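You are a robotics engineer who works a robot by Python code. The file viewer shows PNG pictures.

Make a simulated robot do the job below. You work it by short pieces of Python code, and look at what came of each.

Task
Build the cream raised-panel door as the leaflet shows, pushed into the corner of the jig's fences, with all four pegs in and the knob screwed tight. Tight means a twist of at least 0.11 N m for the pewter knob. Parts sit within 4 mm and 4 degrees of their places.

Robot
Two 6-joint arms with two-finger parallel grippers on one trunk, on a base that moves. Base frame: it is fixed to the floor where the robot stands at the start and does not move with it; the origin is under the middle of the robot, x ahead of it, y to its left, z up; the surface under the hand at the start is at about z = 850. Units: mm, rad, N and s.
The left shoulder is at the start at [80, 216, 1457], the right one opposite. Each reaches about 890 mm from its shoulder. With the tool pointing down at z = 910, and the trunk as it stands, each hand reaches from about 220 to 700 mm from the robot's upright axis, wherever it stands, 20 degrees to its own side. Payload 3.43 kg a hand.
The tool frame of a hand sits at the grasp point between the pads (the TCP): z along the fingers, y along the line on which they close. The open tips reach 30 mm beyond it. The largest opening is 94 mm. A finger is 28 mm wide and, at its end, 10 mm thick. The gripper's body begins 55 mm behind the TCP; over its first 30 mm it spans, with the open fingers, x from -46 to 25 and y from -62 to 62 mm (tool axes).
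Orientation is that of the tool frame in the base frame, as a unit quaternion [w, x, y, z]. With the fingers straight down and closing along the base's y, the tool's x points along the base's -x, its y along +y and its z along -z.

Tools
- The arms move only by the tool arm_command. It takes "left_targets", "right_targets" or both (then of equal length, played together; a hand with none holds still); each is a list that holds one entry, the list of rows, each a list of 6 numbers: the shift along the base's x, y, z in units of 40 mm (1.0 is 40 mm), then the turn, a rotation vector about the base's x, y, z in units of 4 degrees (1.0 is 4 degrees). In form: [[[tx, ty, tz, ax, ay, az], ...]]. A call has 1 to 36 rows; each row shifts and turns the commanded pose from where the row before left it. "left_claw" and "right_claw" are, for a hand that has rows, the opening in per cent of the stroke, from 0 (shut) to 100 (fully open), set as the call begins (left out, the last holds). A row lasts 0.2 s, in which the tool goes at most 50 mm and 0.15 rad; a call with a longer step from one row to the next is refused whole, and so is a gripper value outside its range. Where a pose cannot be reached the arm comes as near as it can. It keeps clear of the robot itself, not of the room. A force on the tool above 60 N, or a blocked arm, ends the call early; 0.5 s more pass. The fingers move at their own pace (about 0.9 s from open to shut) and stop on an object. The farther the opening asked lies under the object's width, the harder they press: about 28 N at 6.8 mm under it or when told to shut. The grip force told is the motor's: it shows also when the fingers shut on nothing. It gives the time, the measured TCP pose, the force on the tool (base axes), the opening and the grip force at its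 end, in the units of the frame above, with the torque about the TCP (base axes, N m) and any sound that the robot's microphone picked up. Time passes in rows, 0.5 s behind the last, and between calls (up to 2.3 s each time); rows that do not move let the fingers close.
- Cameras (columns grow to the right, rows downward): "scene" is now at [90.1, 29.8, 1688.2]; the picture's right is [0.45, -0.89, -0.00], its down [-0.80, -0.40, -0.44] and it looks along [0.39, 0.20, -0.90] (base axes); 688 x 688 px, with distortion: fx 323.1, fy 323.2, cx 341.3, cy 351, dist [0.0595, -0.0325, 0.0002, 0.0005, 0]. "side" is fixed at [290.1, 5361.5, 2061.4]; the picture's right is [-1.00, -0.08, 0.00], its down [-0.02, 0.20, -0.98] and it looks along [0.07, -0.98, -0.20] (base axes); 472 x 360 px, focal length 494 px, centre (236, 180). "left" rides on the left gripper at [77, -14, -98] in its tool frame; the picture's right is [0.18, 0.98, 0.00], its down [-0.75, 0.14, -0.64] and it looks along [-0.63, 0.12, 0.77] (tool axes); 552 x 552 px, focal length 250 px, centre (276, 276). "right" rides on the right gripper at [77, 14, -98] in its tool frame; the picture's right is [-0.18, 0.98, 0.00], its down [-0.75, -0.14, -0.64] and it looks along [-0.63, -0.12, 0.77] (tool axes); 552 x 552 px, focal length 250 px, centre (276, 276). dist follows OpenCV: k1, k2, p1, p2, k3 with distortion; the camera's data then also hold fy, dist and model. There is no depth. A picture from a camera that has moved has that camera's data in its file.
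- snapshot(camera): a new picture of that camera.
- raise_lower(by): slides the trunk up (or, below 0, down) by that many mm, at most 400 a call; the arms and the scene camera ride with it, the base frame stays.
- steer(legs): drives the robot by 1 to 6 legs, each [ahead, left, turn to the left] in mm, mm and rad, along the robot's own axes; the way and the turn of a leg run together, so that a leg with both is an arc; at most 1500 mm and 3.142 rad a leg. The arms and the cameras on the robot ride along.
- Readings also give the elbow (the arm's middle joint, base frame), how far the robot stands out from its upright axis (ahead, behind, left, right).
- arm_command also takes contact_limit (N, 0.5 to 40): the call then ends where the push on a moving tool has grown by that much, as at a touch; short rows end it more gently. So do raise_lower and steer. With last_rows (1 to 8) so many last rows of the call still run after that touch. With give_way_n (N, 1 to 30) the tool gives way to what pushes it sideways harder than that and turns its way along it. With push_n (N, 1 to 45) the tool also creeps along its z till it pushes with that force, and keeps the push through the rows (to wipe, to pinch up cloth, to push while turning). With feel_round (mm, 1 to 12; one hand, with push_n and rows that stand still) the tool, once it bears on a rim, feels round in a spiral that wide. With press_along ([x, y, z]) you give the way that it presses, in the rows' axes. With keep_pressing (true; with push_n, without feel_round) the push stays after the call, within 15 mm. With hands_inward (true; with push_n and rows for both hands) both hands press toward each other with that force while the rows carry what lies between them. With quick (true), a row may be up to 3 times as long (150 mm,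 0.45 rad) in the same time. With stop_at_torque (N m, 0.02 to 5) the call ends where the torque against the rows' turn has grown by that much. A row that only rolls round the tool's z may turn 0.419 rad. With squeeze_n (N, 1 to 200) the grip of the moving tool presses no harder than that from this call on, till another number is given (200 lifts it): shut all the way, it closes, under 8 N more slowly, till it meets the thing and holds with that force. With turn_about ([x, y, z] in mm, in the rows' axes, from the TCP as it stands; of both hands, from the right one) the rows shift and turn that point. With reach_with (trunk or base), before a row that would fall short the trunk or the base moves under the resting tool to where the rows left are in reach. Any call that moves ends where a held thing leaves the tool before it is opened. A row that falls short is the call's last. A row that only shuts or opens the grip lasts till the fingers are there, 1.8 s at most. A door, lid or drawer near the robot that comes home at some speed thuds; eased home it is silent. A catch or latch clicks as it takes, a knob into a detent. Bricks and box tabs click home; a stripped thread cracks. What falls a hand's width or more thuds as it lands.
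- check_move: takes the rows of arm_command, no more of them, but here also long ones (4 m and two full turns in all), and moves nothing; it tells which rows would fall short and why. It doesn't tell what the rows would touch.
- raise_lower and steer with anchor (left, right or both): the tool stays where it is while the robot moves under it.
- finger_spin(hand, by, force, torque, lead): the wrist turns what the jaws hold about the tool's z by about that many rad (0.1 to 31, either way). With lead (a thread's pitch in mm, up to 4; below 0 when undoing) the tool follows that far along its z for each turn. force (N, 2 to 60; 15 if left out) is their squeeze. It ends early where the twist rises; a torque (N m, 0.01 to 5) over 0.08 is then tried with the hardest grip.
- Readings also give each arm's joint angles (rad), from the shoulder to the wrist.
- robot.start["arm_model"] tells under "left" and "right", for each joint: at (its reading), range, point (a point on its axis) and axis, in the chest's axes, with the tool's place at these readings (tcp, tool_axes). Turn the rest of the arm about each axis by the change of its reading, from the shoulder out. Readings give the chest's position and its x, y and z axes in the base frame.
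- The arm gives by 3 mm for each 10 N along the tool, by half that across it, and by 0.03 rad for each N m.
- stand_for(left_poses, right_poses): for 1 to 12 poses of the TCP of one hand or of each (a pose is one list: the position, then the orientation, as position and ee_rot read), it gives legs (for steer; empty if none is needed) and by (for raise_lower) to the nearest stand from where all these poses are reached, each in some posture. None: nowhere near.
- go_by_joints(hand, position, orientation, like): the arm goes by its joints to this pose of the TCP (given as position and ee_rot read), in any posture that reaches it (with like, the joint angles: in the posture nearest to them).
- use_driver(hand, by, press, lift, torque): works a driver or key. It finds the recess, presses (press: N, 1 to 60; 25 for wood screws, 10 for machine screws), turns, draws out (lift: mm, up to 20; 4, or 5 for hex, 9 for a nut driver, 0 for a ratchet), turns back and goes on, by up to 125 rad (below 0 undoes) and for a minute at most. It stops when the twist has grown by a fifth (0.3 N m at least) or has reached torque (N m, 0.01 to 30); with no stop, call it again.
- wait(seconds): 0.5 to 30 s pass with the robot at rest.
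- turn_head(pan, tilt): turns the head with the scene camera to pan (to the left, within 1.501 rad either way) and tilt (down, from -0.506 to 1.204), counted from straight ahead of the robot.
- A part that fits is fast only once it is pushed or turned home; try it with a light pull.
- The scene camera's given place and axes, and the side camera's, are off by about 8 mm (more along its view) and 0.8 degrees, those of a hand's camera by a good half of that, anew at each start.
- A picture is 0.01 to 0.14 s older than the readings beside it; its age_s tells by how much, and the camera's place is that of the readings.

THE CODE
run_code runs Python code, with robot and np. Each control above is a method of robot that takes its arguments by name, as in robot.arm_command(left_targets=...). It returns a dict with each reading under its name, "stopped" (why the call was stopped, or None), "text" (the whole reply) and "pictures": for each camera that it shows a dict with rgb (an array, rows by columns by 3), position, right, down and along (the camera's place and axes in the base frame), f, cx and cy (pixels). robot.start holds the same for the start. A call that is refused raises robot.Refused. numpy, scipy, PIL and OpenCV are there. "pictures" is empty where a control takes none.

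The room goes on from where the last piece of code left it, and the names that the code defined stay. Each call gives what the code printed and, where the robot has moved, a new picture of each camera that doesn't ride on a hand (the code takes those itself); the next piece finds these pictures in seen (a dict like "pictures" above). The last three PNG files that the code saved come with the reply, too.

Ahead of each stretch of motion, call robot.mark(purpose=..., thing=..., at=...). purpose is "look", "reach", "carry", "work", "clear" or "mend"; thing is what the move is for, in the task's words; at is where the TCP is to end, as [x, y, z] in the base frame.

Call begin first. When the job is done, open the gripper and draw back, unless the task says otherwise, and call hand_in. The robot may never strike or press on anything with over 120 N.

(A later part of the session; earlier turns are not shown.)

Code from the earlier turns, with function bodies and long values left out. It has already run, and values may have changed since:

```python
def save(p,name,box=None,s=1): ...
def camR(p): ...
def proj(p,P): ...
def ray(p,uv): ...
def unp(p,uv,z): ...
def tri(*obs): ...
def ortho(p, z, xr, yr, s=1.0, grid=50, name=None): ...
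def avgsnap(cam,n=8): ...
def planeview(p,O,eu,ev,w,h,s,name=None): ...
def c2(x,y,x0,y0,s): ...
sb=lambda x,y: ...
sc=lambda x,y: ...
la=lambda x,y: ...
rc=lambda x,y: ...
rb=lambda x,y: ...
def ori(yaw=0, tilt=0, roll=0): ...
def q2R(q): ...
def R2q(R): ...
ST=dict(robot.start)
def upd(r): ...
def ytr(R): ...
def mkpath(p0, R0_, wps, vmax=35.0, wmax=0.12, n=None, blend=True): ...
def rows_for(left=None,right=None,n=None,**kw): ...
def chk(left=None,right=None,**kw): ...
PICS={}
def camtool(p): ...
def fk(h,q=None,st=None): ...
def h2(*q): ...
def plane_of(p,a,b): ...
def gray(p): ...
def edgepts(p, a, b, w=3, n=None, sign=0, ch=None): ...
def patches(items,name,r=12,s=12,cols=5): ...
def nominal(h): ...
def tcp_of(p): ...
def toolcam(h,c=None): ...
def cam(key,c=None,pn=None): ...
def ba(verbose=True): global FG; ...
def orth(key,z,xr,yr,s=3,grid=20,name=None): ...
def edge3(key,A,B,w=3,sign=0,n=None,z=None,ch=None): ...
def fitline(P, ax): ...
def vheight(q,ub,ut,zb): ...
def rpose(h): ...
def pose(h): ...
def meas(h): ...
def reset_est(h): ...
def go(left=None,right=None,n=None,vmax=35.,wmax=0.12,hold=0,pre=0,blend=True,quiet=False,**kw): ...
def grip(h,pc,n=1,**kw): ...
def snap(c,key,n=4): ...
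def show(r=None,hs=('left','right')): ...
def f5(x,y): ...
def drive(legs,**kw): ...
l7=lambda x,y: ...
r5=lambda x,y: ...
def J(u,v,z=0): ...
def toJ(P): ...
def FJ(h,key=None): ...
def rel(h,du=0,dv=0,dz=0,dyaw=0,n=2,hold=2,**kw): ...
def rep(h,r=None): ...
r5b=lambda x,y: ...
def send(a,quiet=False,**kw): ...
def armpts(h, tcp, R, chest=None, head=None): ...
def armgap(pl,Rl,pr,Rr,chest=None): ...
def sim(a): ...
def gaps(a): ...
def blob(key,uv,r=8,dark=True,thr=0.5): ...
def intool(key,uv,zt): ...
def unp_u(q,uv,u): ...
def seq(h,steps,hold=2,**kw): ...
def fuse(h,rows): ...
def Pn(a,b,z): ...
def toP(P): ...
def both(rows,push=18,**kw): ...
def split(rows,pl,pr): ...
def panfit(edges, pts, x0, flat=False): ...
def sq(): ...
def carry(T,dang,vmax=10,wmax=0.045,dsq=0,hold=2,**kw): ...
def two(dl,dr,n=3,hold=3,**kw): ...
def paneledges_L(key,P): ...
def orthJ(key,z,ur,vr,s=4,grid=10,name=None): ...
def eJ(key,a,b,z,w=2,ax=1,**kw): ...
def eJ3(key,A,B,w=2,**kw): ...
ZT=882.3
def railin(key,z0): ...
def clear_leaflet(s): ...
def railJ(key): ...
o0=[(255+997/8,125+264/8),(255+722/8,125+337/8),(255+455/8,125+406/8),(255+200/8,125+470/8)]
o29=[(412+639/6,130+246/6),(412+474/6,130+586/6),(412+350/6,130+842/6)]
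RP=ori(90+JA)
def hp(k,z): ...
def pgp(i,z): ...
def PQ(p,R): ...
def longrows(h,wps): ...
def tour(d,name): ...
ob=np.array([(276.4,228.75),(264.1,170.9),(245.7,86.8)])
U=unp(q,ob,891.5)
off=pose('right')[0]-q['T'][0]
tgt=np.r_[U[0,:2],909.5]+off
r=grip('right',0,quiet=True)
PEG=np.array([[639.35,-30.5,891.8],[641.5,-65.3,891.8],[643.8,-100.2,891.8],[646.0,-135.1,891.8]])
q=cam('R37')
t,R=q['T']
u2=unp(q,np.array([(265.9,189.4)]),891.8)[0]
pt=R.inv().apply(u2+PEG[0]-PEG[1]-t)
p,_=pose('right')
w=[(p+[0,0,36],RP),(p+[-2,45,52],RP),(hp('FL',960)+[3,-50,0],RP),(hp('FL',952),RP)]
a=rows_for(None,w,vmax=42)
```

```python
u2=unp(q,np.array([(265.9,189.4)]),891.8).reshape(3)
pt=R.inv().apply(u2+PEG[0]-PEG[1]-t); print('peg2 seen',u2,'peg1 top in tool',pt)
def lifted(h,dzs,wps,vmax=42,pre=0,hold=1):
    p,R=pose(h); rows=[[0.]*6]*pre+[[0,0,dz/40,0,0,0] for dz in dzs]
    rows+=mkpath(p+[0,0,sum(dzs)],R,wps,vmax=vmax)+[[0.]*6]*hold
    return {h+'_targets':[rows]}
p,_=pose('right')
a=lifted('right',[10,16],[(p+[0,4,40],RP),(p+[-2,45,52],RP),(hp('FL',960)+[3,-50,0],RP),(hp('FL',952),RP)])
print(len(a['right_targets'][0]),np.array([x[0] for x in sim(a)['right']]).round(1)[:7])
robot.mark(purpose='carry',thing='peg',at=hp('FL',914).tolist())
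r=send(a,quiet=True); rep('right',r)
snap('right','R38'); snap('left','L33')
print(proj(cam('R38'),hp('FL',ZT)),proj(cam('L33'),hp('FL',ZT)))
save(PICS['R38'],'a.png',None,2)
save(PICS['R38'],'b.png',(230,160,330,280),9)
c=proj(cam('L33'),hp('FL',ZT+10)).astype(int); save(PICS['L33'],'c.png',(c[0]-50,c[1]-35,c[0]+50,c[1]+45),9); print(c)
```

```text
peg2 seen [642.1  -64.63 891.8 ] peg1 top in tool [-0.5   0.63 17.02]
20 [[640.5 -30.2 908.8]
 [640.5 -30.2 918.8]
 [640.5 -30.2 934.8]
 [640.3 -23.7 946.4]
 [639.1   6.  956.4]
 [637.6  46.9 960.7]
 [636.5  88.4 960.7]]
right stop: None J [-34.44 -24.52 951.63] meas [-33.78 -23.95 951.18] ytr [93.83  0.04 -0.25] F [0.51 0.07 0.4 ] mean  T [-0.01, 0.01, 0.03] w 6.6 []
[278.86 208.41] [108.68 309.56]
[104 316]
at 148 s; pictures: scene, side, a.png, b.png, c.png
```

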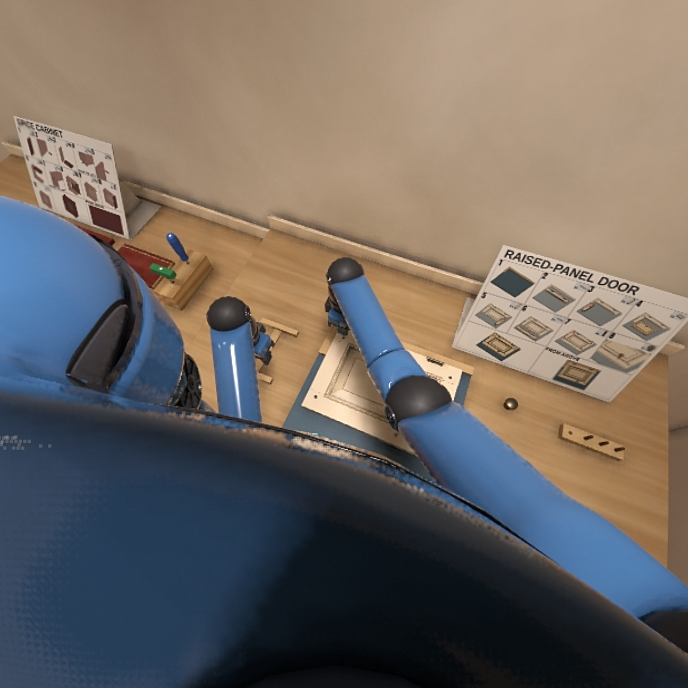

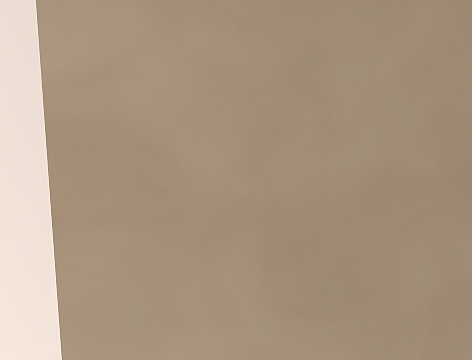

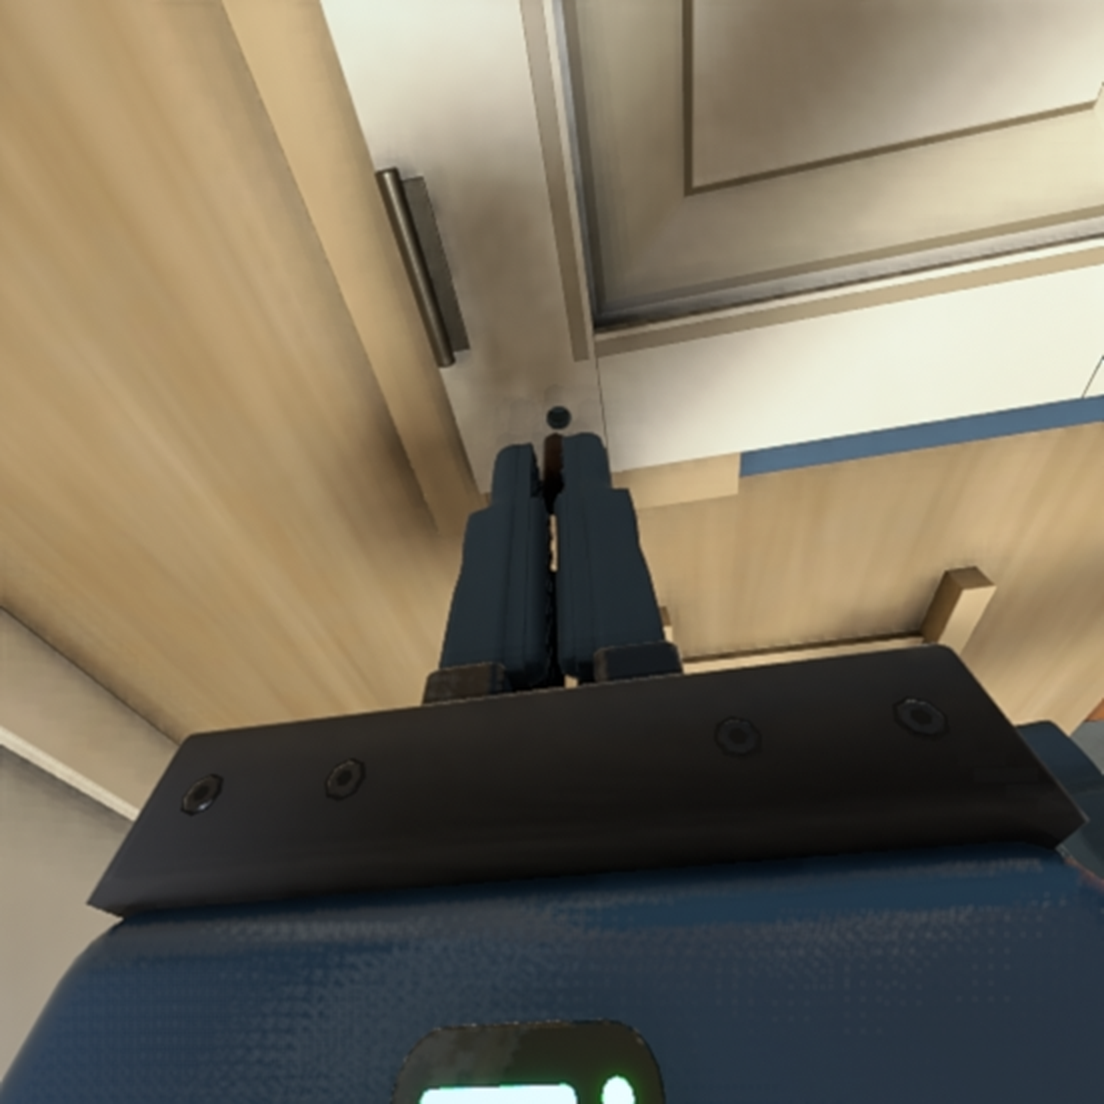

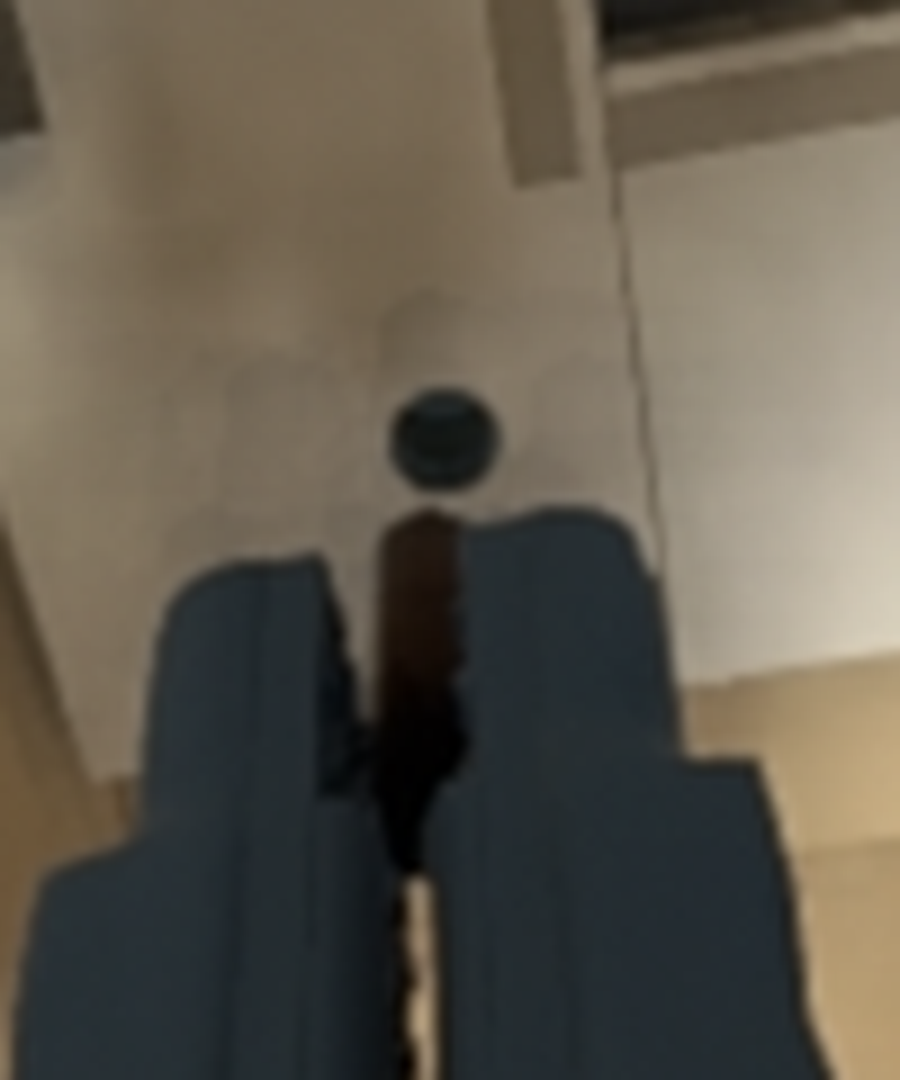

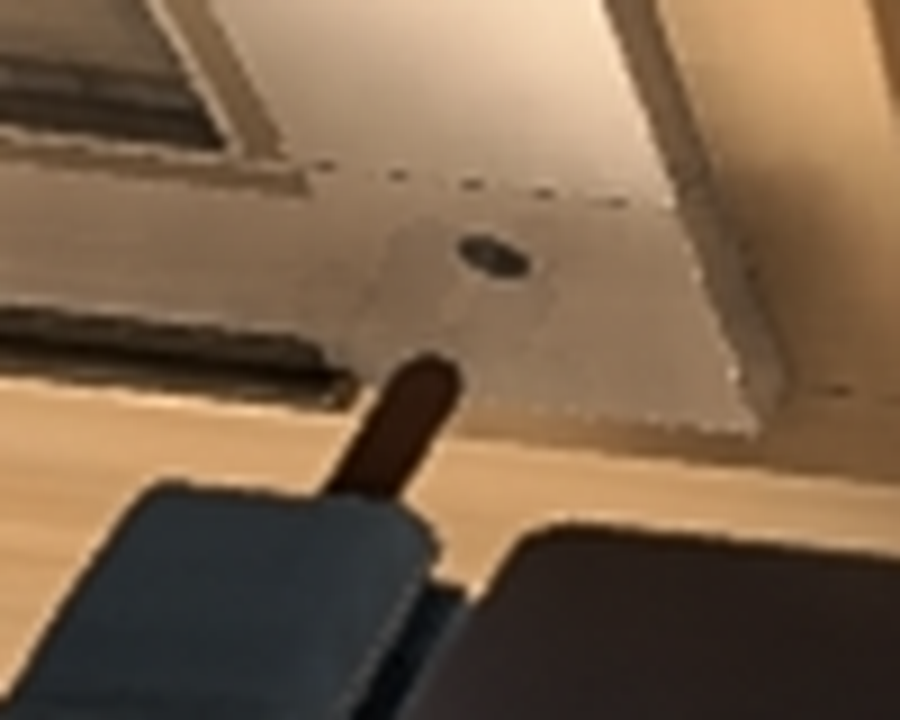

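```python
import cv2
from scipy.optimize import least_squares
from scipy.spatial import ConvexHull
from scipy.ndimage import map_coordinates
def peg_hull(q,B,A,r=3.7,c=1.2,L=35):
    A=np.array(A,float); A/=np.linalg.norm(A); e1=np.cross(A,[1,0,0.1]); e1/=np.linalg.norm(e1); e2=np.cross(A,e1)
    th=np.linspace(0,2*np.pi,64,endpoint=False); C=np.outer(np.cos(th),e1)+np.outer(np.sin(th),e2)
    P=np.vstack([B+A*h+C*rr for h,rr in((0,r-c),(c*1.5,r),(L-c*1.5,r),(L,r-c))])
    uv=proj(q,P); return ConvexHull(uv)
def sd(H,pts): return (pts@H.equations[:,:2].T+H.equations[:,2]).max(1)
def lum(key): return np.asarray(PICS[key]['rgb'],float).mean(2)
def edge_along(key,p0,n,w=2.5):
    t=np.linspace(-w,w,41); g=map_coordinates(lum(key),[p0[1]-.5+t*n[1],p0[0]-.5+t*n[0]],order=3)
    mid=(g[:4].mean()+g[-4:].mean())/2; s=np.where((g[:-1]<mid)&(g[1:]>=mid))[0]
    if len(s)==0: return None
    i=s[np.argmin(abs(t[s]))]; return p0+n*(t[i]+(mid-g[i])/(g[i+1]-g[i])*(t[1]-t[0])),g[-4:].mean()-g[:4].mean()
def hull_edges(key,H,keep,step=0.8,w=2.2,minc=25):
    V=H.points[H.vertices]; V=np.vstack([V,V[:1]]); s=np.r_[0,np.cumsum(np.linalg.norm(np.diff(V,axis=0),axis=1))]; out=[]
    for x in np.arange(0,s[-1],step):
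        i=np.searchsorted(s,x,'right')-1; d=(V[i+1]-V[i])/(s[i+1]-s[i]); p=V[i]+d*(x-s[i]); n=np.array([d[1],-d[0]])
        if not keep(p): continue
        e=edge_along(key,p,n,w)
        if e and e[1]>minc: out.append(e[0])
    return np.array(out)
def holefit(key,z,guess,r0=4.3):
    q=cam(key); c=np.array(guess,float)
    for it in range(3):
        th=np.linspace(0,2*np.pi,40,endpoint=False); C=np.c_[np.cos(th),np.sin(th),0*th]
        uv=proj(q,c+C*r0); uv2=proj(q,c+C*(r0+.1)); cc=proj(q,c); pts=[]
        for a,b in zip(uv,uv2):
            n=(a-cc)/np.linalg.norm(a-cc); e=edge_along(key,a,n,2.2)
            if e and e[1]>20: pts.append(e[0])
        P=unp(q,np.array(pts),z)
        s=least_squares(lambda x:np.linalg.norm(P[:,:2]-x[:2],axis=1)-x[2],[c[0],c[1],r0],loss='soft_l1',f_scale=0.15); c=np.r_[s.x[:2],z]; r0=s.x[2]
    return c,round(r0,2),len(pts),round(np.std(s.fun),2)
hr=holefit('R38',ZT,hp('FL',ZT)); hl=holefit('L33',ZT,hp('FL',ZT)); print(toJ(hr[0]),hr[1:],toJ(hl[0]),hl[1:])
qr,ql=cam('R38'),cam('L33'); t,R=qr['T']
dl=hl[0]-hr[0]   # left camera's bias here
x=np.r_[t+R.apply([-0.5,0,52]),3.7]
kr=lambda p:(p[1]<232 and p[0]<280); kl=lambda p:p[1]<333.5
for it in range(4):
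    A=-R.apply([0,0,1])
    er=hull_edges('R38',peg_hull(qr,x[:3],A,x[3]),kr); el=hull_edges('L33',peg_hull(ql,x[:3]+dl,A,x[3]),kl)
    s=least_squares(lambda x:np.r_[sd(peg_hull(qr,x[:3],A,x[3]),er),sd(peg_hull(ql,x[:3]+dl,A,x[3]),el)],x,diff_step=None,x_scale=1,loss='soft_l1',f_scale=.2); x=s.x
    print(toJ(x[:3]),x[3].round(2),len(er),len(el),np.std(s.fun).round(2),'tool',R.inv().apply(x[:3]-t))
print('peg-hole',toJ(x[:3])-toJ(hr[0]))
```

```text
[-35.27 -24.46 882.3 ] (np.float64(4.16), 40, np.float64(0.1)) [-34.87 -24.82 882.3 ] (np.float64(4.02), 40, np.float64(0.21))
[-33.88 -23.94 897.81] 3.65 25 39 0.1 tool [-0.24  0.09 53.6 ]
[-33.84 -23.94 897.73] 3.62 26 43 0.12 tool [-0.24  0.06 53.68]
[-33.85 -23.94 897.74] 3.63 26 43 0.11 tool [-0.24  0.07 53.66]
[-33.85 -23.94 897.74] 3.62 26 43 0.11 tool [-0.24  0.06 53.67]
peg-hole [ 1.42  0.52 15.44]
at 148 s; pictures: none, as the robot has not moved
```

```python
robot.mark(purpose='work',thing='peg',at=hp('FL',915.5).tolist())
r=seq('right',[(-1.45,-0.5,-6,2),(0,0,-32,7)],hold=2,contact_limit=7)
snap('right','R39'); snap('left','L34')
save(PICS['R39'],'b.png',(230,160,330,280),9)
save(PICS['L34'],'c.png',(c[0]-50,c[1]-35,c[0]+50,c[1]+45),9)
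```

```text
right stop: None J [-35.89 -25.02 913.63] meas [-36.25 -25.76 916.73] ytr [93.83  0.04 -0.25] F [-1.04 -0.64  6.4 ] mean [-0.43 -0.78  5.19] T [-0.04, 0.04, 0.02] w 6.6 []
at 150 s; pictures: scene, side, b.png, c.png
```

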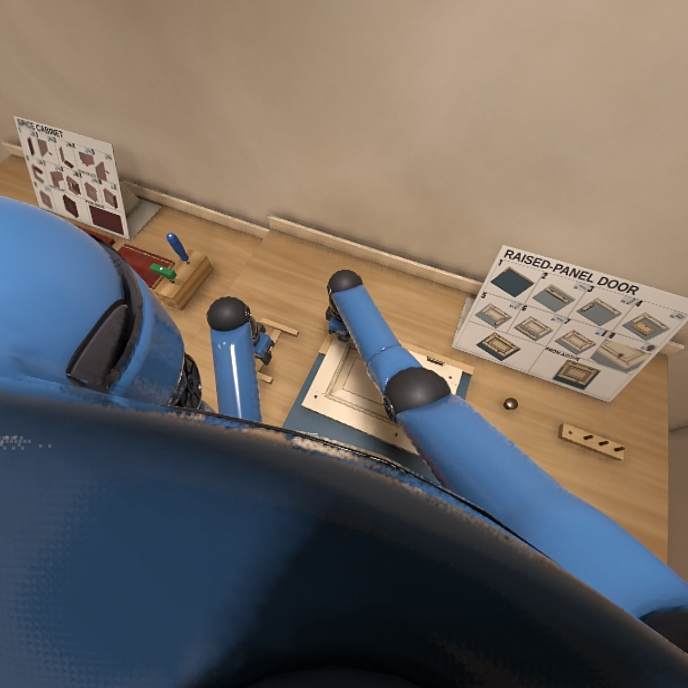

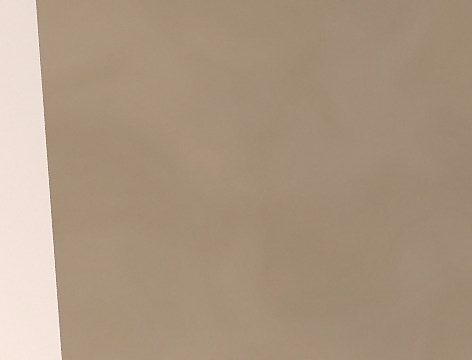

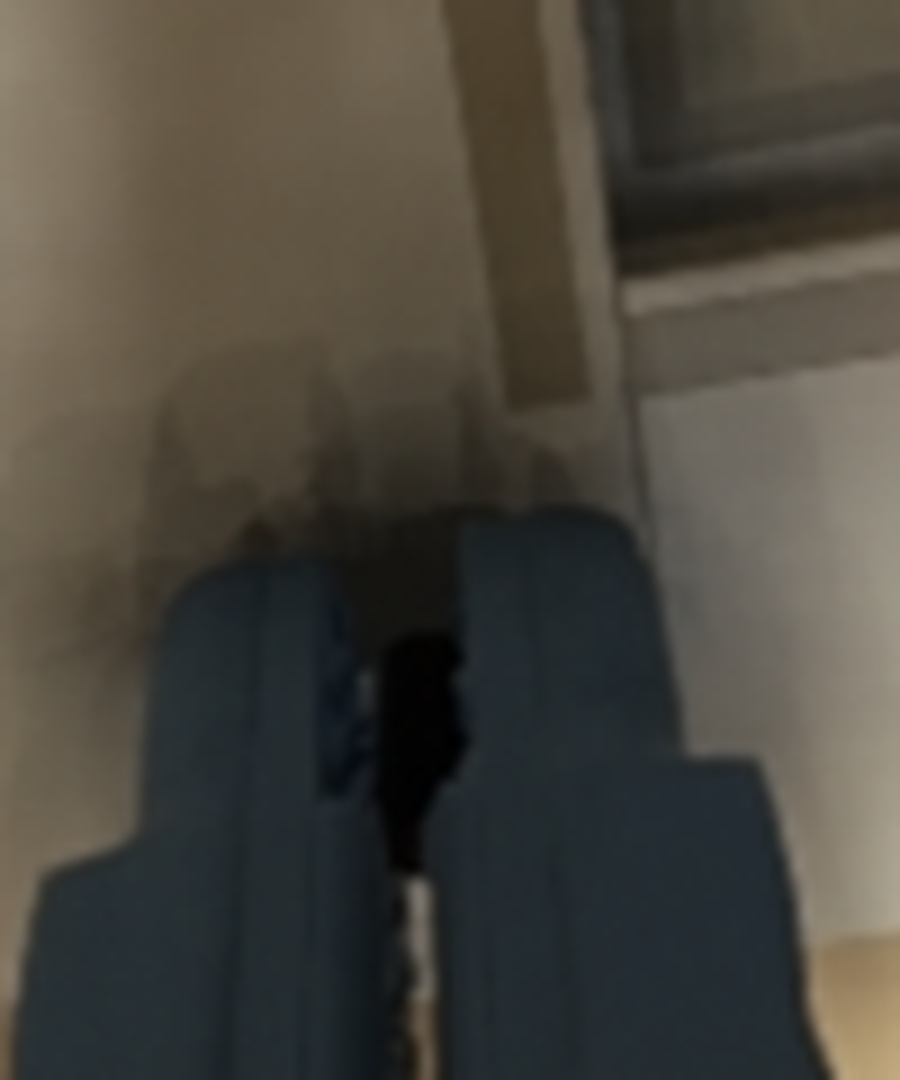

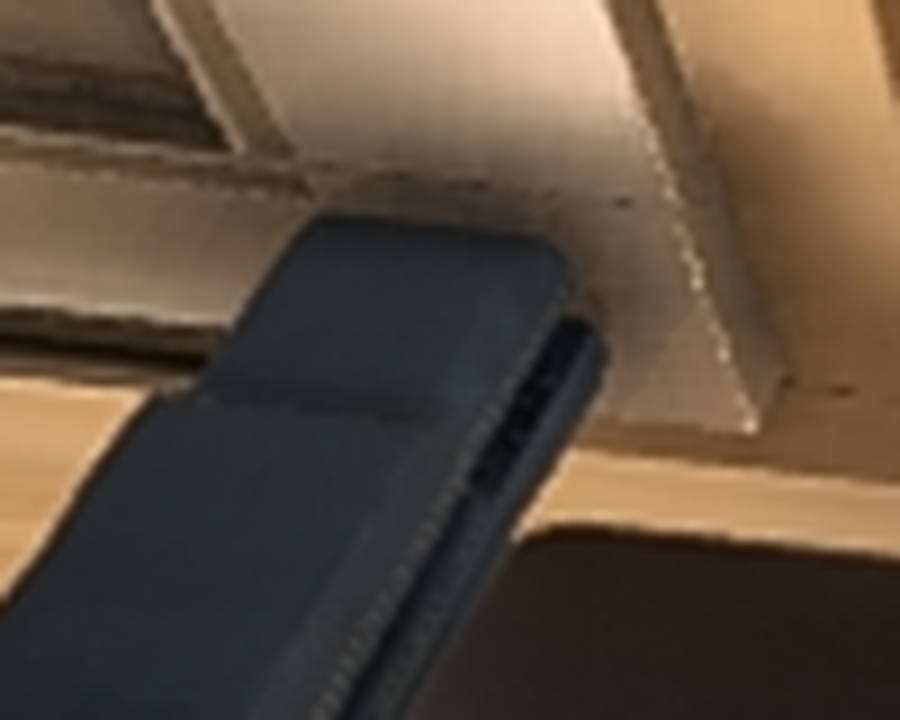

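```python
r=seq('right',[(0,0,-4,2)],hold=2,contact_limit=14)
snap('left','L35')
def shift(k1,k2,box):
    a=lum(k1)[box[1]:box[3],box[0]:box[2]].astype(np.float32); b=lum(k2)[box[1]:box[3],box[0]:box[2]].astype(np.float32)
    W=np.eye(2,3,dtype=np.float32); cc,W=cv2.findTransformECC(a,b,W,cv2.MOTION_TRANSLATION,(3,100,1e-6),None,1); return W[:,2].round(2),round(cc,4)
print('finger',shift('L34','L35',(80,303,120,330)),'door',shift('L34','L35',(122,283,150,330)))
print(r['text'])
```

```text
right stop: None J [-35.89 -25.02 909.63] meas [-35.79 -24.78 915.17] ytr [93.83  0.04 -0.25] F [-2.76 -2.43 12.4 ] mean [-2.68 -2.42 13.25] T [-0.12, 0.06, -0.01] w 6.6 []
finger (array([1.75, 0.51], dtype=float32), 0.9731) door (array([0.64, 0.38], dtype=float32), 0.9699)
t: 151.2
left_position: [445.7, 743.8, 965.0]
left_ee_rot: [0.046, -0.032, 0.998, 0.003]
left_force: [0.4, 0.5, -0.9]
left_mean force: [0.08, -0.2, -0.4]
left_ft_torque: [0.01, -0.03, -0.02]
left_grip_width: 27.7
left_finger_force: 0.1
left_joint angles: [0.62, -0.267, 0.0, 2.18, 0.049, -1.833, -0.539]
left_elbow: [172.0, 560.0, 1098.2]
right_position: [620.8, 593.0, 915.3]
right_ee_rot: [-0.002, 0.731, -0.683, 0.002]
right_force: [-2.6, -2.6, 12.4]
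right_mean force: [-2.53, -2.58, 13.25]
right_ft_torque: [-0.12, 0.06, -0.01]
right_grip_width: 6.6
right_finger_force: 28.2
right_joint angles: [-0.82, 0.789, 0.0, 0.557, -0.002, -1.342, -0.819]
right_elbow: [416.3, 373.3, 1226.2]
right joints allow a turn about the tool's z of: [3.84, -2.094]
trunk travel left (down, up): [-788.0, 52.0]
robot x, y, heading: [140.9, 379.8, -0.004]
stands out: [531.0, 380.0, 415.0, 378.0]
chest position: [140.8, 381.1, 1456.3]
chest axes: [[1.0, -0.0016, 0.0013], [0.0016, 1.0, 0.0007], [-0.0013, -0.0007, 1.0]]
head pan, tilt: [0.463, 1.115]
at 151 s; pictures: scene, side
```

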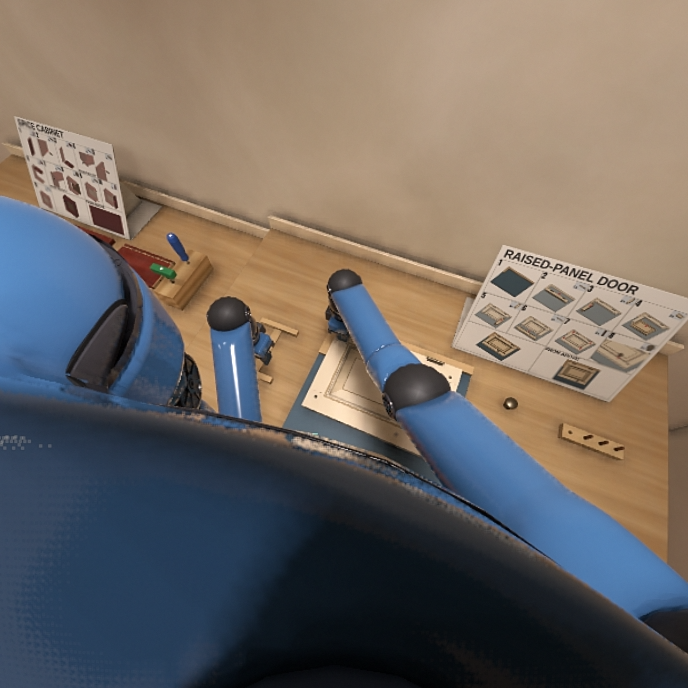

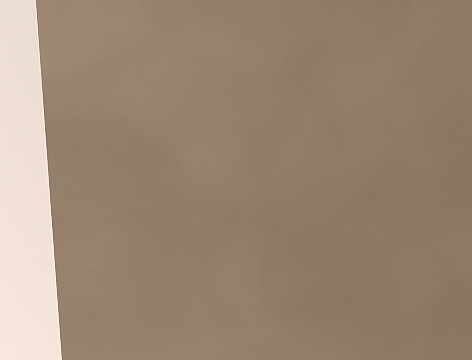

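```python
robot.mark(purpose='clear',thing='peg',at=hp('FL',950).tolist())
r=seq('right',[(0,0,5.8,1)],hold=0)
def to_peg(i,via=[]):
    p,_=pose('right')
    w=[(p+[0,-3,36],RP)]+[(np.array(v,float),RP) for v in via]+[(pgp(i,948)+[-2,30,0],RP),(pgp(i,934),RP)]
    a=lifted('right',[8,14],w,vmax=45,pre=2,hold=0)
    a['right_targets'][0]+=[[0,0,-12/40,0,0,0],[0,0,-9/40,0,0,0],[0,0,-3.5/40,0,0,0]]
    return a
a=to_peg(1); print(len(a['right_targets'][0]),robot.check_move(**a)['text']); S=np.array([x[0] for x in sim(a)['right']]).round(1); print(S[:8],S[-8:])
```

```text
right stop: None J [-35.91 -24.78 915.35] meas [-35.91 -24.72 915.33] ytr [93.87  0.06 -0.22] F [ 1.39 -1.79  1.4 ] mean  T [-0.01, -0.02, 0.01] w 6.6 []
24 every row is in reach
[[620.2 592.9 915.3]
 [620.2 592.9 915.3]
 [620.2 592.9 915.3]
 [620.2 592.9 923.3]
 [620.2 592.9 937.3]
 [620.3 586.  947.8]
 [621.3 553.7 951.2]
 [622.6 509.7 950.9]] [[636.2  70.  948.6]
 [637.6  26.1 948.3]
 [639.1 -17.4 946.2]
 [640.6 -51.4 940.5]
 [641.5 -65.3 934. ]
 [641.5 -65.3 922. ]
 [641.5 -65.3 913. ]
 [641.5 -65.3 909.5]]
at 152 s; pictures: scene, side
```

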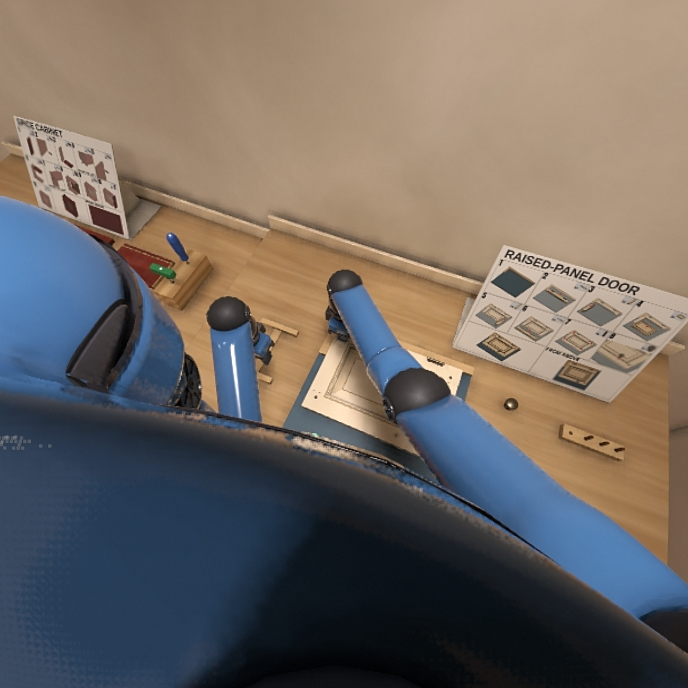

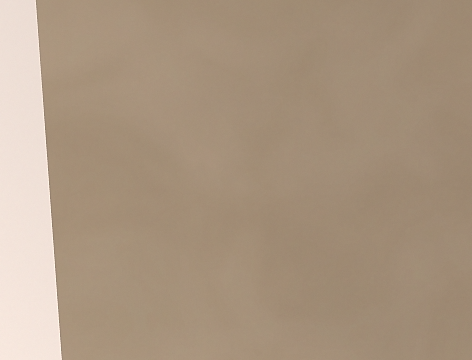

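```python
def release(key):
    r=send({'right_targets':[[[0.]*6]*2+[[0,0,10/40,0,0,0],[0,0,16/40,0,0,0]]]},quiet=True,right_claw=24); rep('right',r)
    snap('right',key)
def to_peg(i,via=[]):
    p,_=pose('right')
    w=[(np.array(v,float),RP) for v in via]+[(pgp(i,945)+[-2,35,0],RP),(pgp(i,934),RP)]
    a=rows_for(None,w,vmax=45)
    a['right_targets'][0]+=[[0,0,-12/40,0,0,0],[0,0,-9/40,0,0,0],[0,0,-3.5/40,0,0,0]]
    return a
release('R40'); snap('left','L36')
save(PICS['L36'],'c.png',(c[0]-50,c[1]-35,c[0]+50,c[1]+45),9)
a=to_peg(1,[hp('FL',950)+[3,-50,0]]); t=robot.check_move(**a)['text']; print(t)
if t.startswith('every'):
    robot.mark(purpose='reach',thing='peg',at=pgp(1,909.5).tolist())
    r=send(a,quiet=True); rep('right',r); snap('right','R41')
    q=cam('R41'); print(q['T'][0],proj(q,PEG[1:3]))
    save(PICS['R41'],'b.png',(220,170,340,290),8)
```

```text
right stop: None J [-35.9  -25.37 942.26] meas [-35.89 -25.88 943.03] ytr [93.9   0.03 -0.22] F [-0.07  0.51  0.5 ] mean  T [0.0, -0.03, 0.0] w 22.7 []
every row is in reach
right stop: None J [ -54.84 -683.02  909.37] meas [ -54.27 -682.99  909.22] ytr [93.45 -0.09  0.22] F [0.32 0.28 0.4 ] mean  T [-0.01, 0.03, 0.01] w 22.7 []
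[642.31 -65.2  909.3 ] [[279.81 252.18]
 [265.48 187.58]]
at 158 s; pictures: scene, side, c.png, b.png
```

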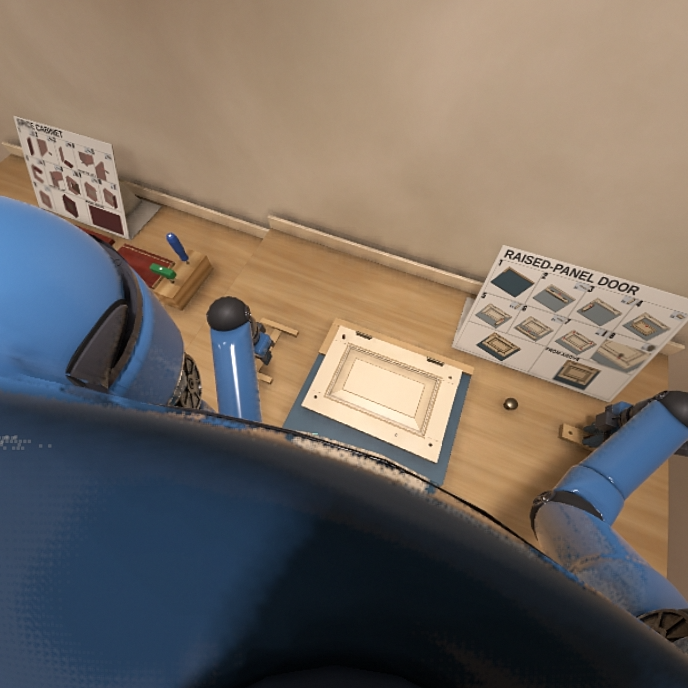

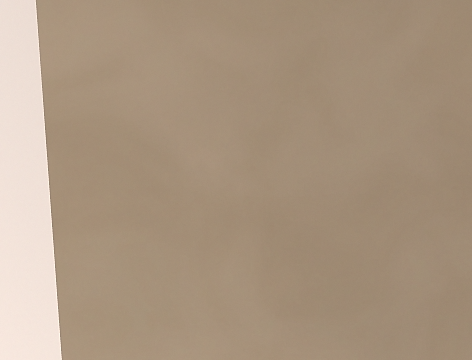

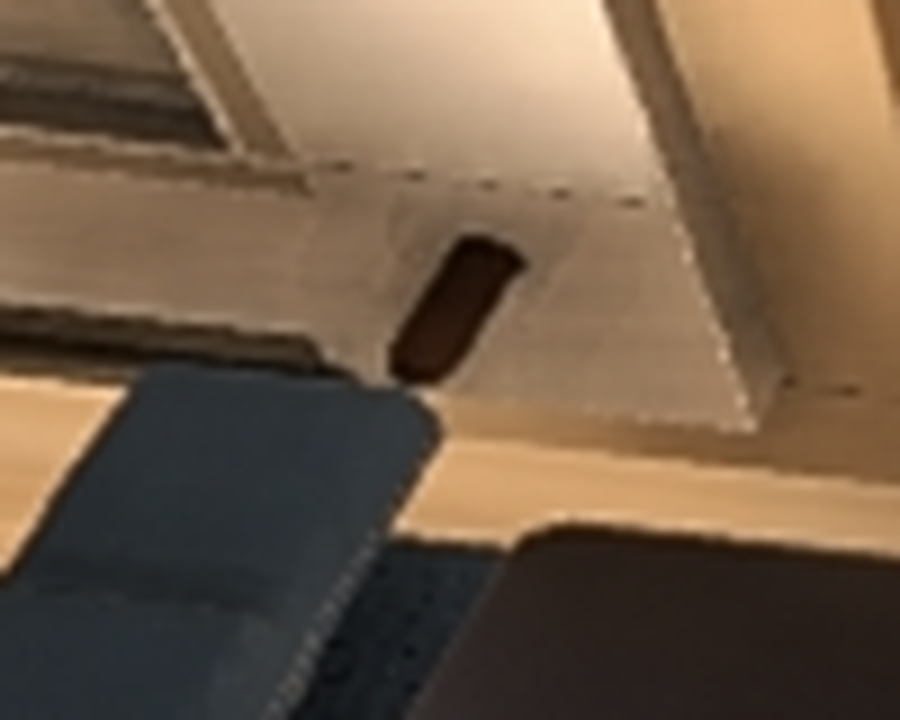

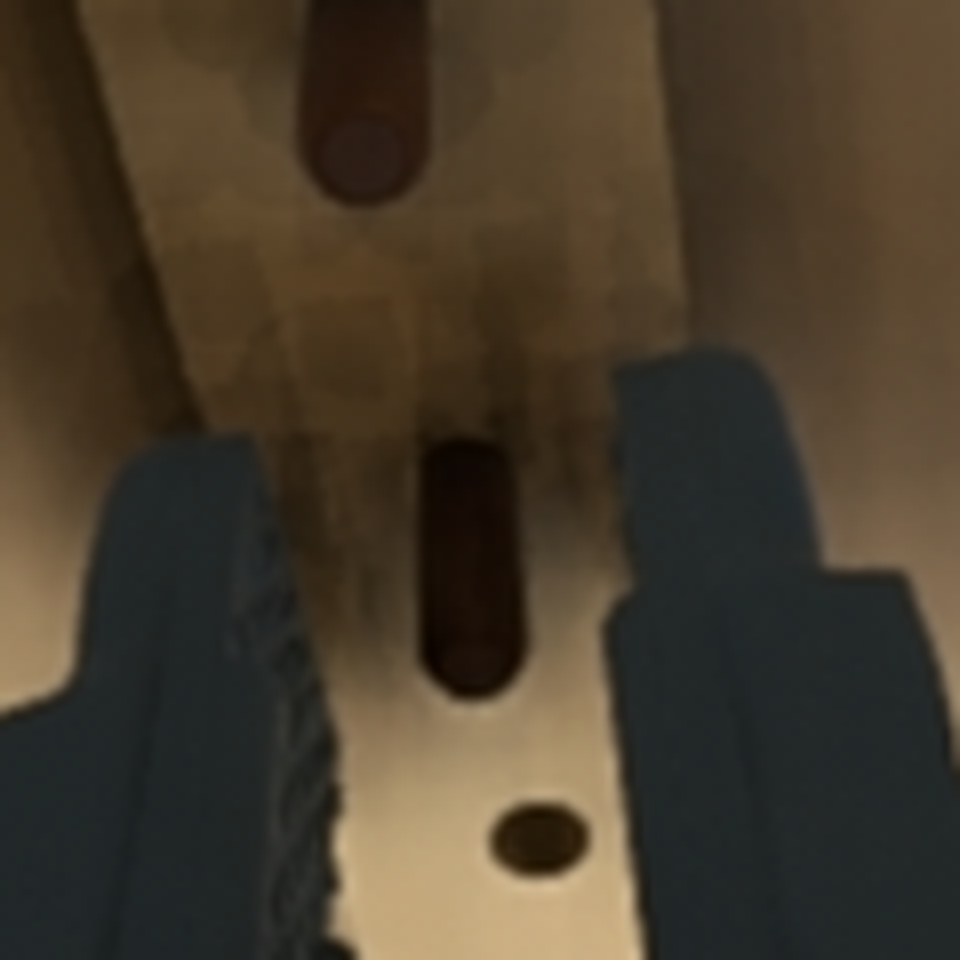

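```python
r=grip('right',0,quiet=True); rep('right',r); snap('right','R42')
SH=np.array([-25,85,0.])
p,_=pose('right')
a=lifted('right',[10,16],[(p+[0,4,40],RP),(p+[-10,45,50],RP),(np.array([560,240,960]),RP),(hp('NL',955)-SH,RP)],hold=0)
t=robot.check_move(**a)['text']; print(len(a['right_targets'][0]),t,gaps(a).min())
if t.startswith('every') and 5.5<ST['right_grip_width']<8.5:
    robot.mark(purpose='carry',thing='peg',at=hp('NL',915.5).tolist())
    r=send(a,quiet=True); rep('right',r)
    d=hp('NL',955)-pose('right')[0]; print(d)
    drive([[float(d[0]),float(d[1]),0.]])
    snap('right','R43'); snap('left','L37'); rep('right')
    print(proj(cam('R43'),hp('NL',ZT)),proj(cam('L37'),hp('NL',ZT)))
    save(PICS['R43'],'a.png',None,2)
    save(PICS['R43'],'b.png',(230,160,330,280),9)
    save(PICS['L37'],'c.png',None,1.5)
```

```text
right stop: None J [ -54.52 -683.02  909.23] meas [ -54.15 -683.01  909.06] ytr [93.42 -0.13  0.28] F [ 0.26 -0.62 -0.2 ] mean [ 0.19 -0.18  0.02] T [0.04, 0.0, 0.02] w 6.8 []
18 every row is in reach 217.0
right stop: None J [-205.98 -110.91  954.93] meas [-206.78 -110.35  954.84] ytr [93.5  -0.04 -0.17] F [0.02 0.3  1.2 ] mean  T [-0.01, 0.0, -0.03] w 6.8 []
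[-24.31  84.57   0.07]
t 164.4 stopped: None {}
  left [422.13 831.3  963.67] read [421.6, 831.9, 963.3] ytr [3.65, 5.18, -0.06] F [-0.3, 0.0, -1.1] T [0.04, -0.03, 0.04] w 27.7 ff 0.1 chestz 1455.9
  right [430.47 583.94 955.23] read [431.1, 584.5, 955.9] ytr [93.5, -0.11, -0.44] F [0.8, -0.6, -0.4] T [0.01, 0.01, 0.02] w 6.8 ff 27.2 chestz 1455.9
[113.8, 467.6, -0.001] [118.7, 470.0, 1455.9] [1.0, -0.0012, 0.0004] [365.0, 387.0, 417.0, 350.0]
right stop: None J [-225.78  -21.99  955.23] meas [-225.78  -21.99  955.23] ytr [93.5  -0.11 -0.44] F [ 0.76 -0.65 -0.4 ] mean  T [0.01, 0.01, 0.02] w 6.8 []
[276.04 203.69] [-125.14  120.86]
at 164 s; pictures: scene, side, a.png, b.png, c.png
```

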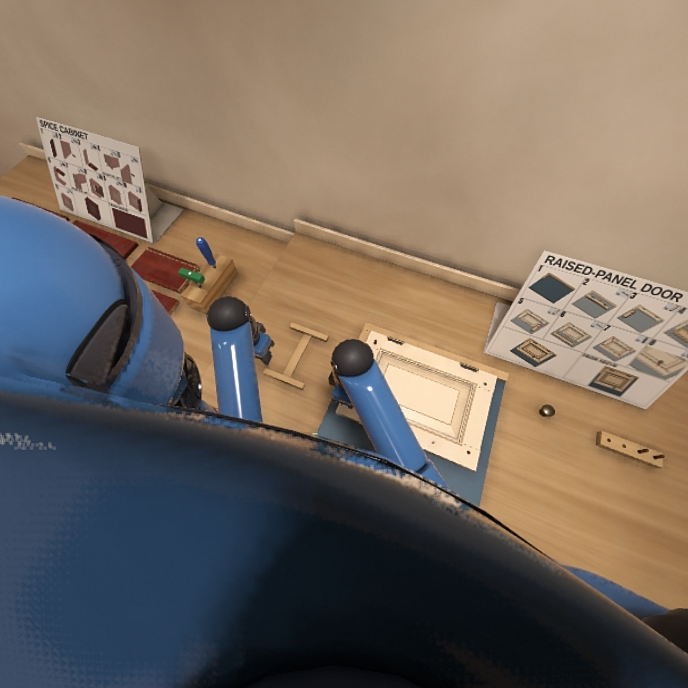

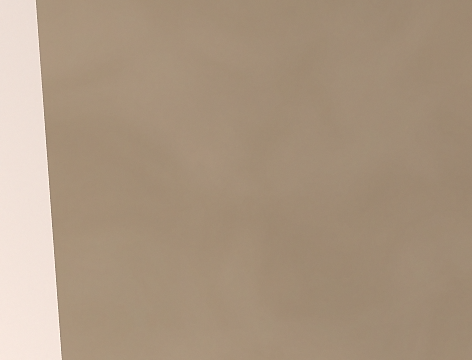

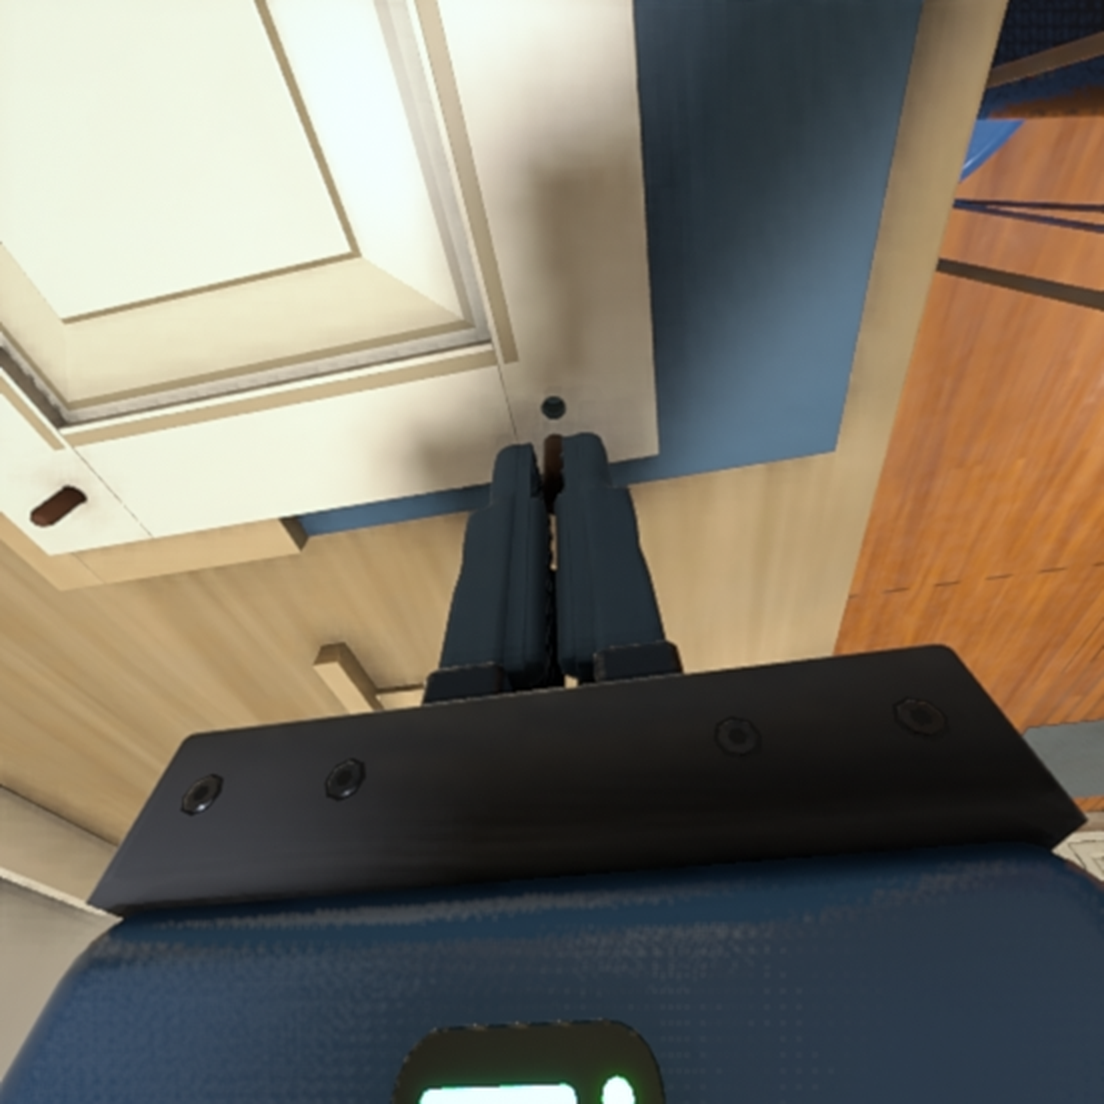

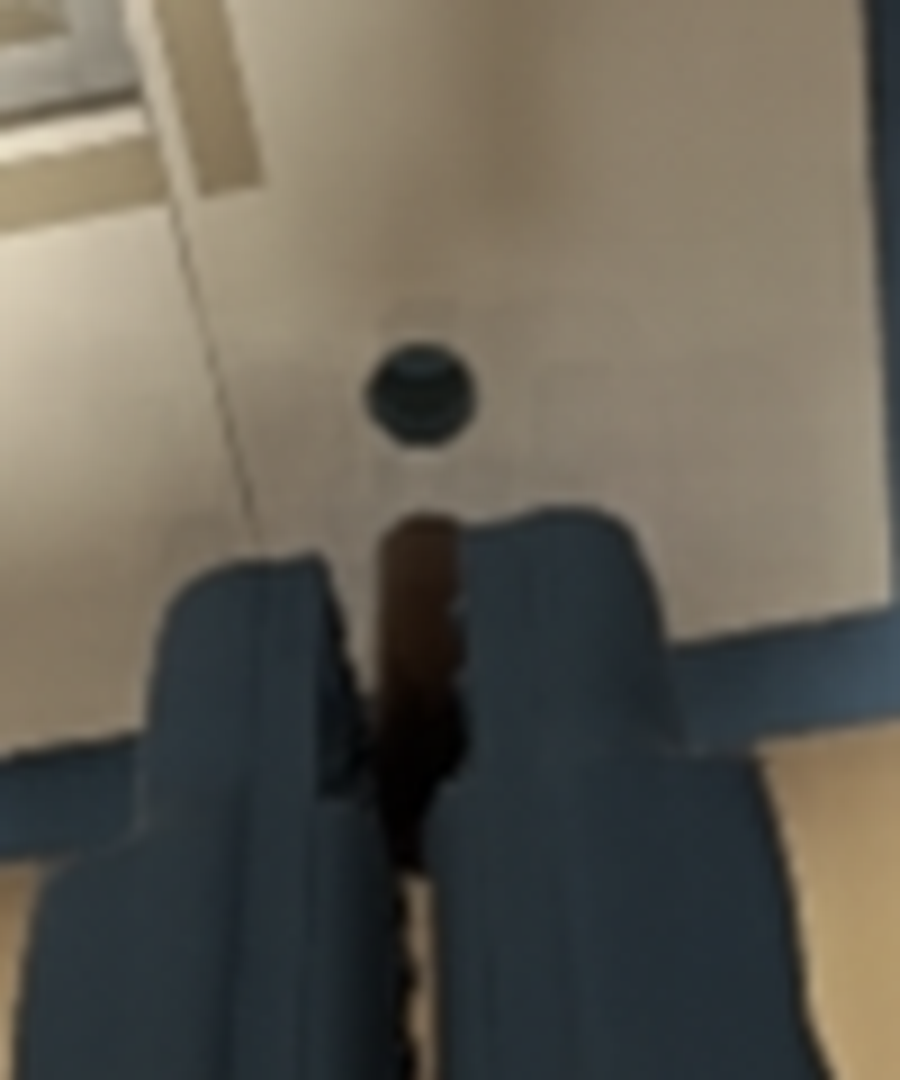

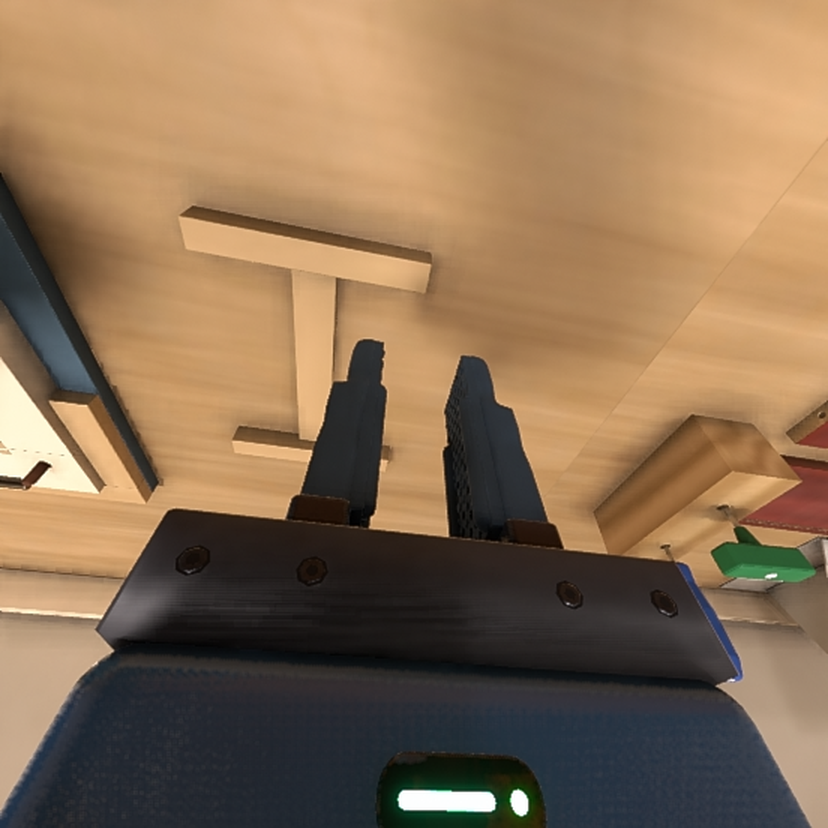

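```python
def peg_offset(key,hk,ztip):
    q=cam(key); t,R=q['T']; h=holefit(key,ZT,hp(hk,ZT)); x=np.array([-0.3,0.]); A=-R.apply([0,0,1])
    B=lambda x:t+R.apply([x[0],x[1],ztip])
    for it in range(3):
        er=hull_edges(key,peg_hull(q,B(x),A,3.62),kr,minc=20)
        s=least_squares(lambda x:sd(peg_hull(q,B(x),A,3.62),er),x,loss='soft_l1',f_scale=.2); x=s.x
    d=toJ(h[0])-toJ(B(x)); print('hole',toJ(h[0]),h[1:],'tip in tool',x,len(er),np.std(s.fun).round(2),'move',d); return d
peg_offset('R38','FL',53.67)
d=peg_offset('R43','NL',54.0)
def insert(hk,d,limit=9):
    robot.mark(purpose='work',thing='peg',at=hp(hk,915.5).tolist())
    D=J(d[0],d[1],0)-J(0,0,0); z1=min(d[2]+8,0); rest=d[2]-20-7-z1
    rows=[np.r_[D[0]/80,D[1]/80,z1/80,0,0,0].tolist()]*2+[[0,0,rest/7/40,0,0,0]]*7+[[0.]*6]*2
    r=send({'right_targets':[rows]},quiet=True,contact_limit=limit); rep('right',r); return r
if np.linalg.norm(d[:2])<5:
    r=insert('NL',d); snap('right','R44'); save(PICS['R44'],'b.png',(230,160,330,280),9)
```

```text
hole [-35.27 -24.46 882.3 ] (np.float64(4.16), 40, np.float64(0.1)) tip in tool [-0.29  0.02] 26 0.07 move [ -1.46  -0.57 -15.44]
hole [-225.51  -24.63  882.3 ] (np.float64(4.16), 40, np.float64(0.07)) tip in tool [-0.55 -0.01] 26 0.08 move [ -0.15  -3.09 -18.93]
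right stop: stopped in row 6 (right hand): the force on the tool changed by as much as was asked; the commanded pose now lies on the row's line, as far along as the tool got J [-225.07  -26.65  936.1 ] meas [-225.07  -26.65  936.1 ] ytr [93.43 -0.04 -0.22] F [-0.51 -0.17 -0.8 ] mean  T [0.02, -0.02, 0.0] w 6.8 []
at 166 s; pictures: scene, side, b.png
```

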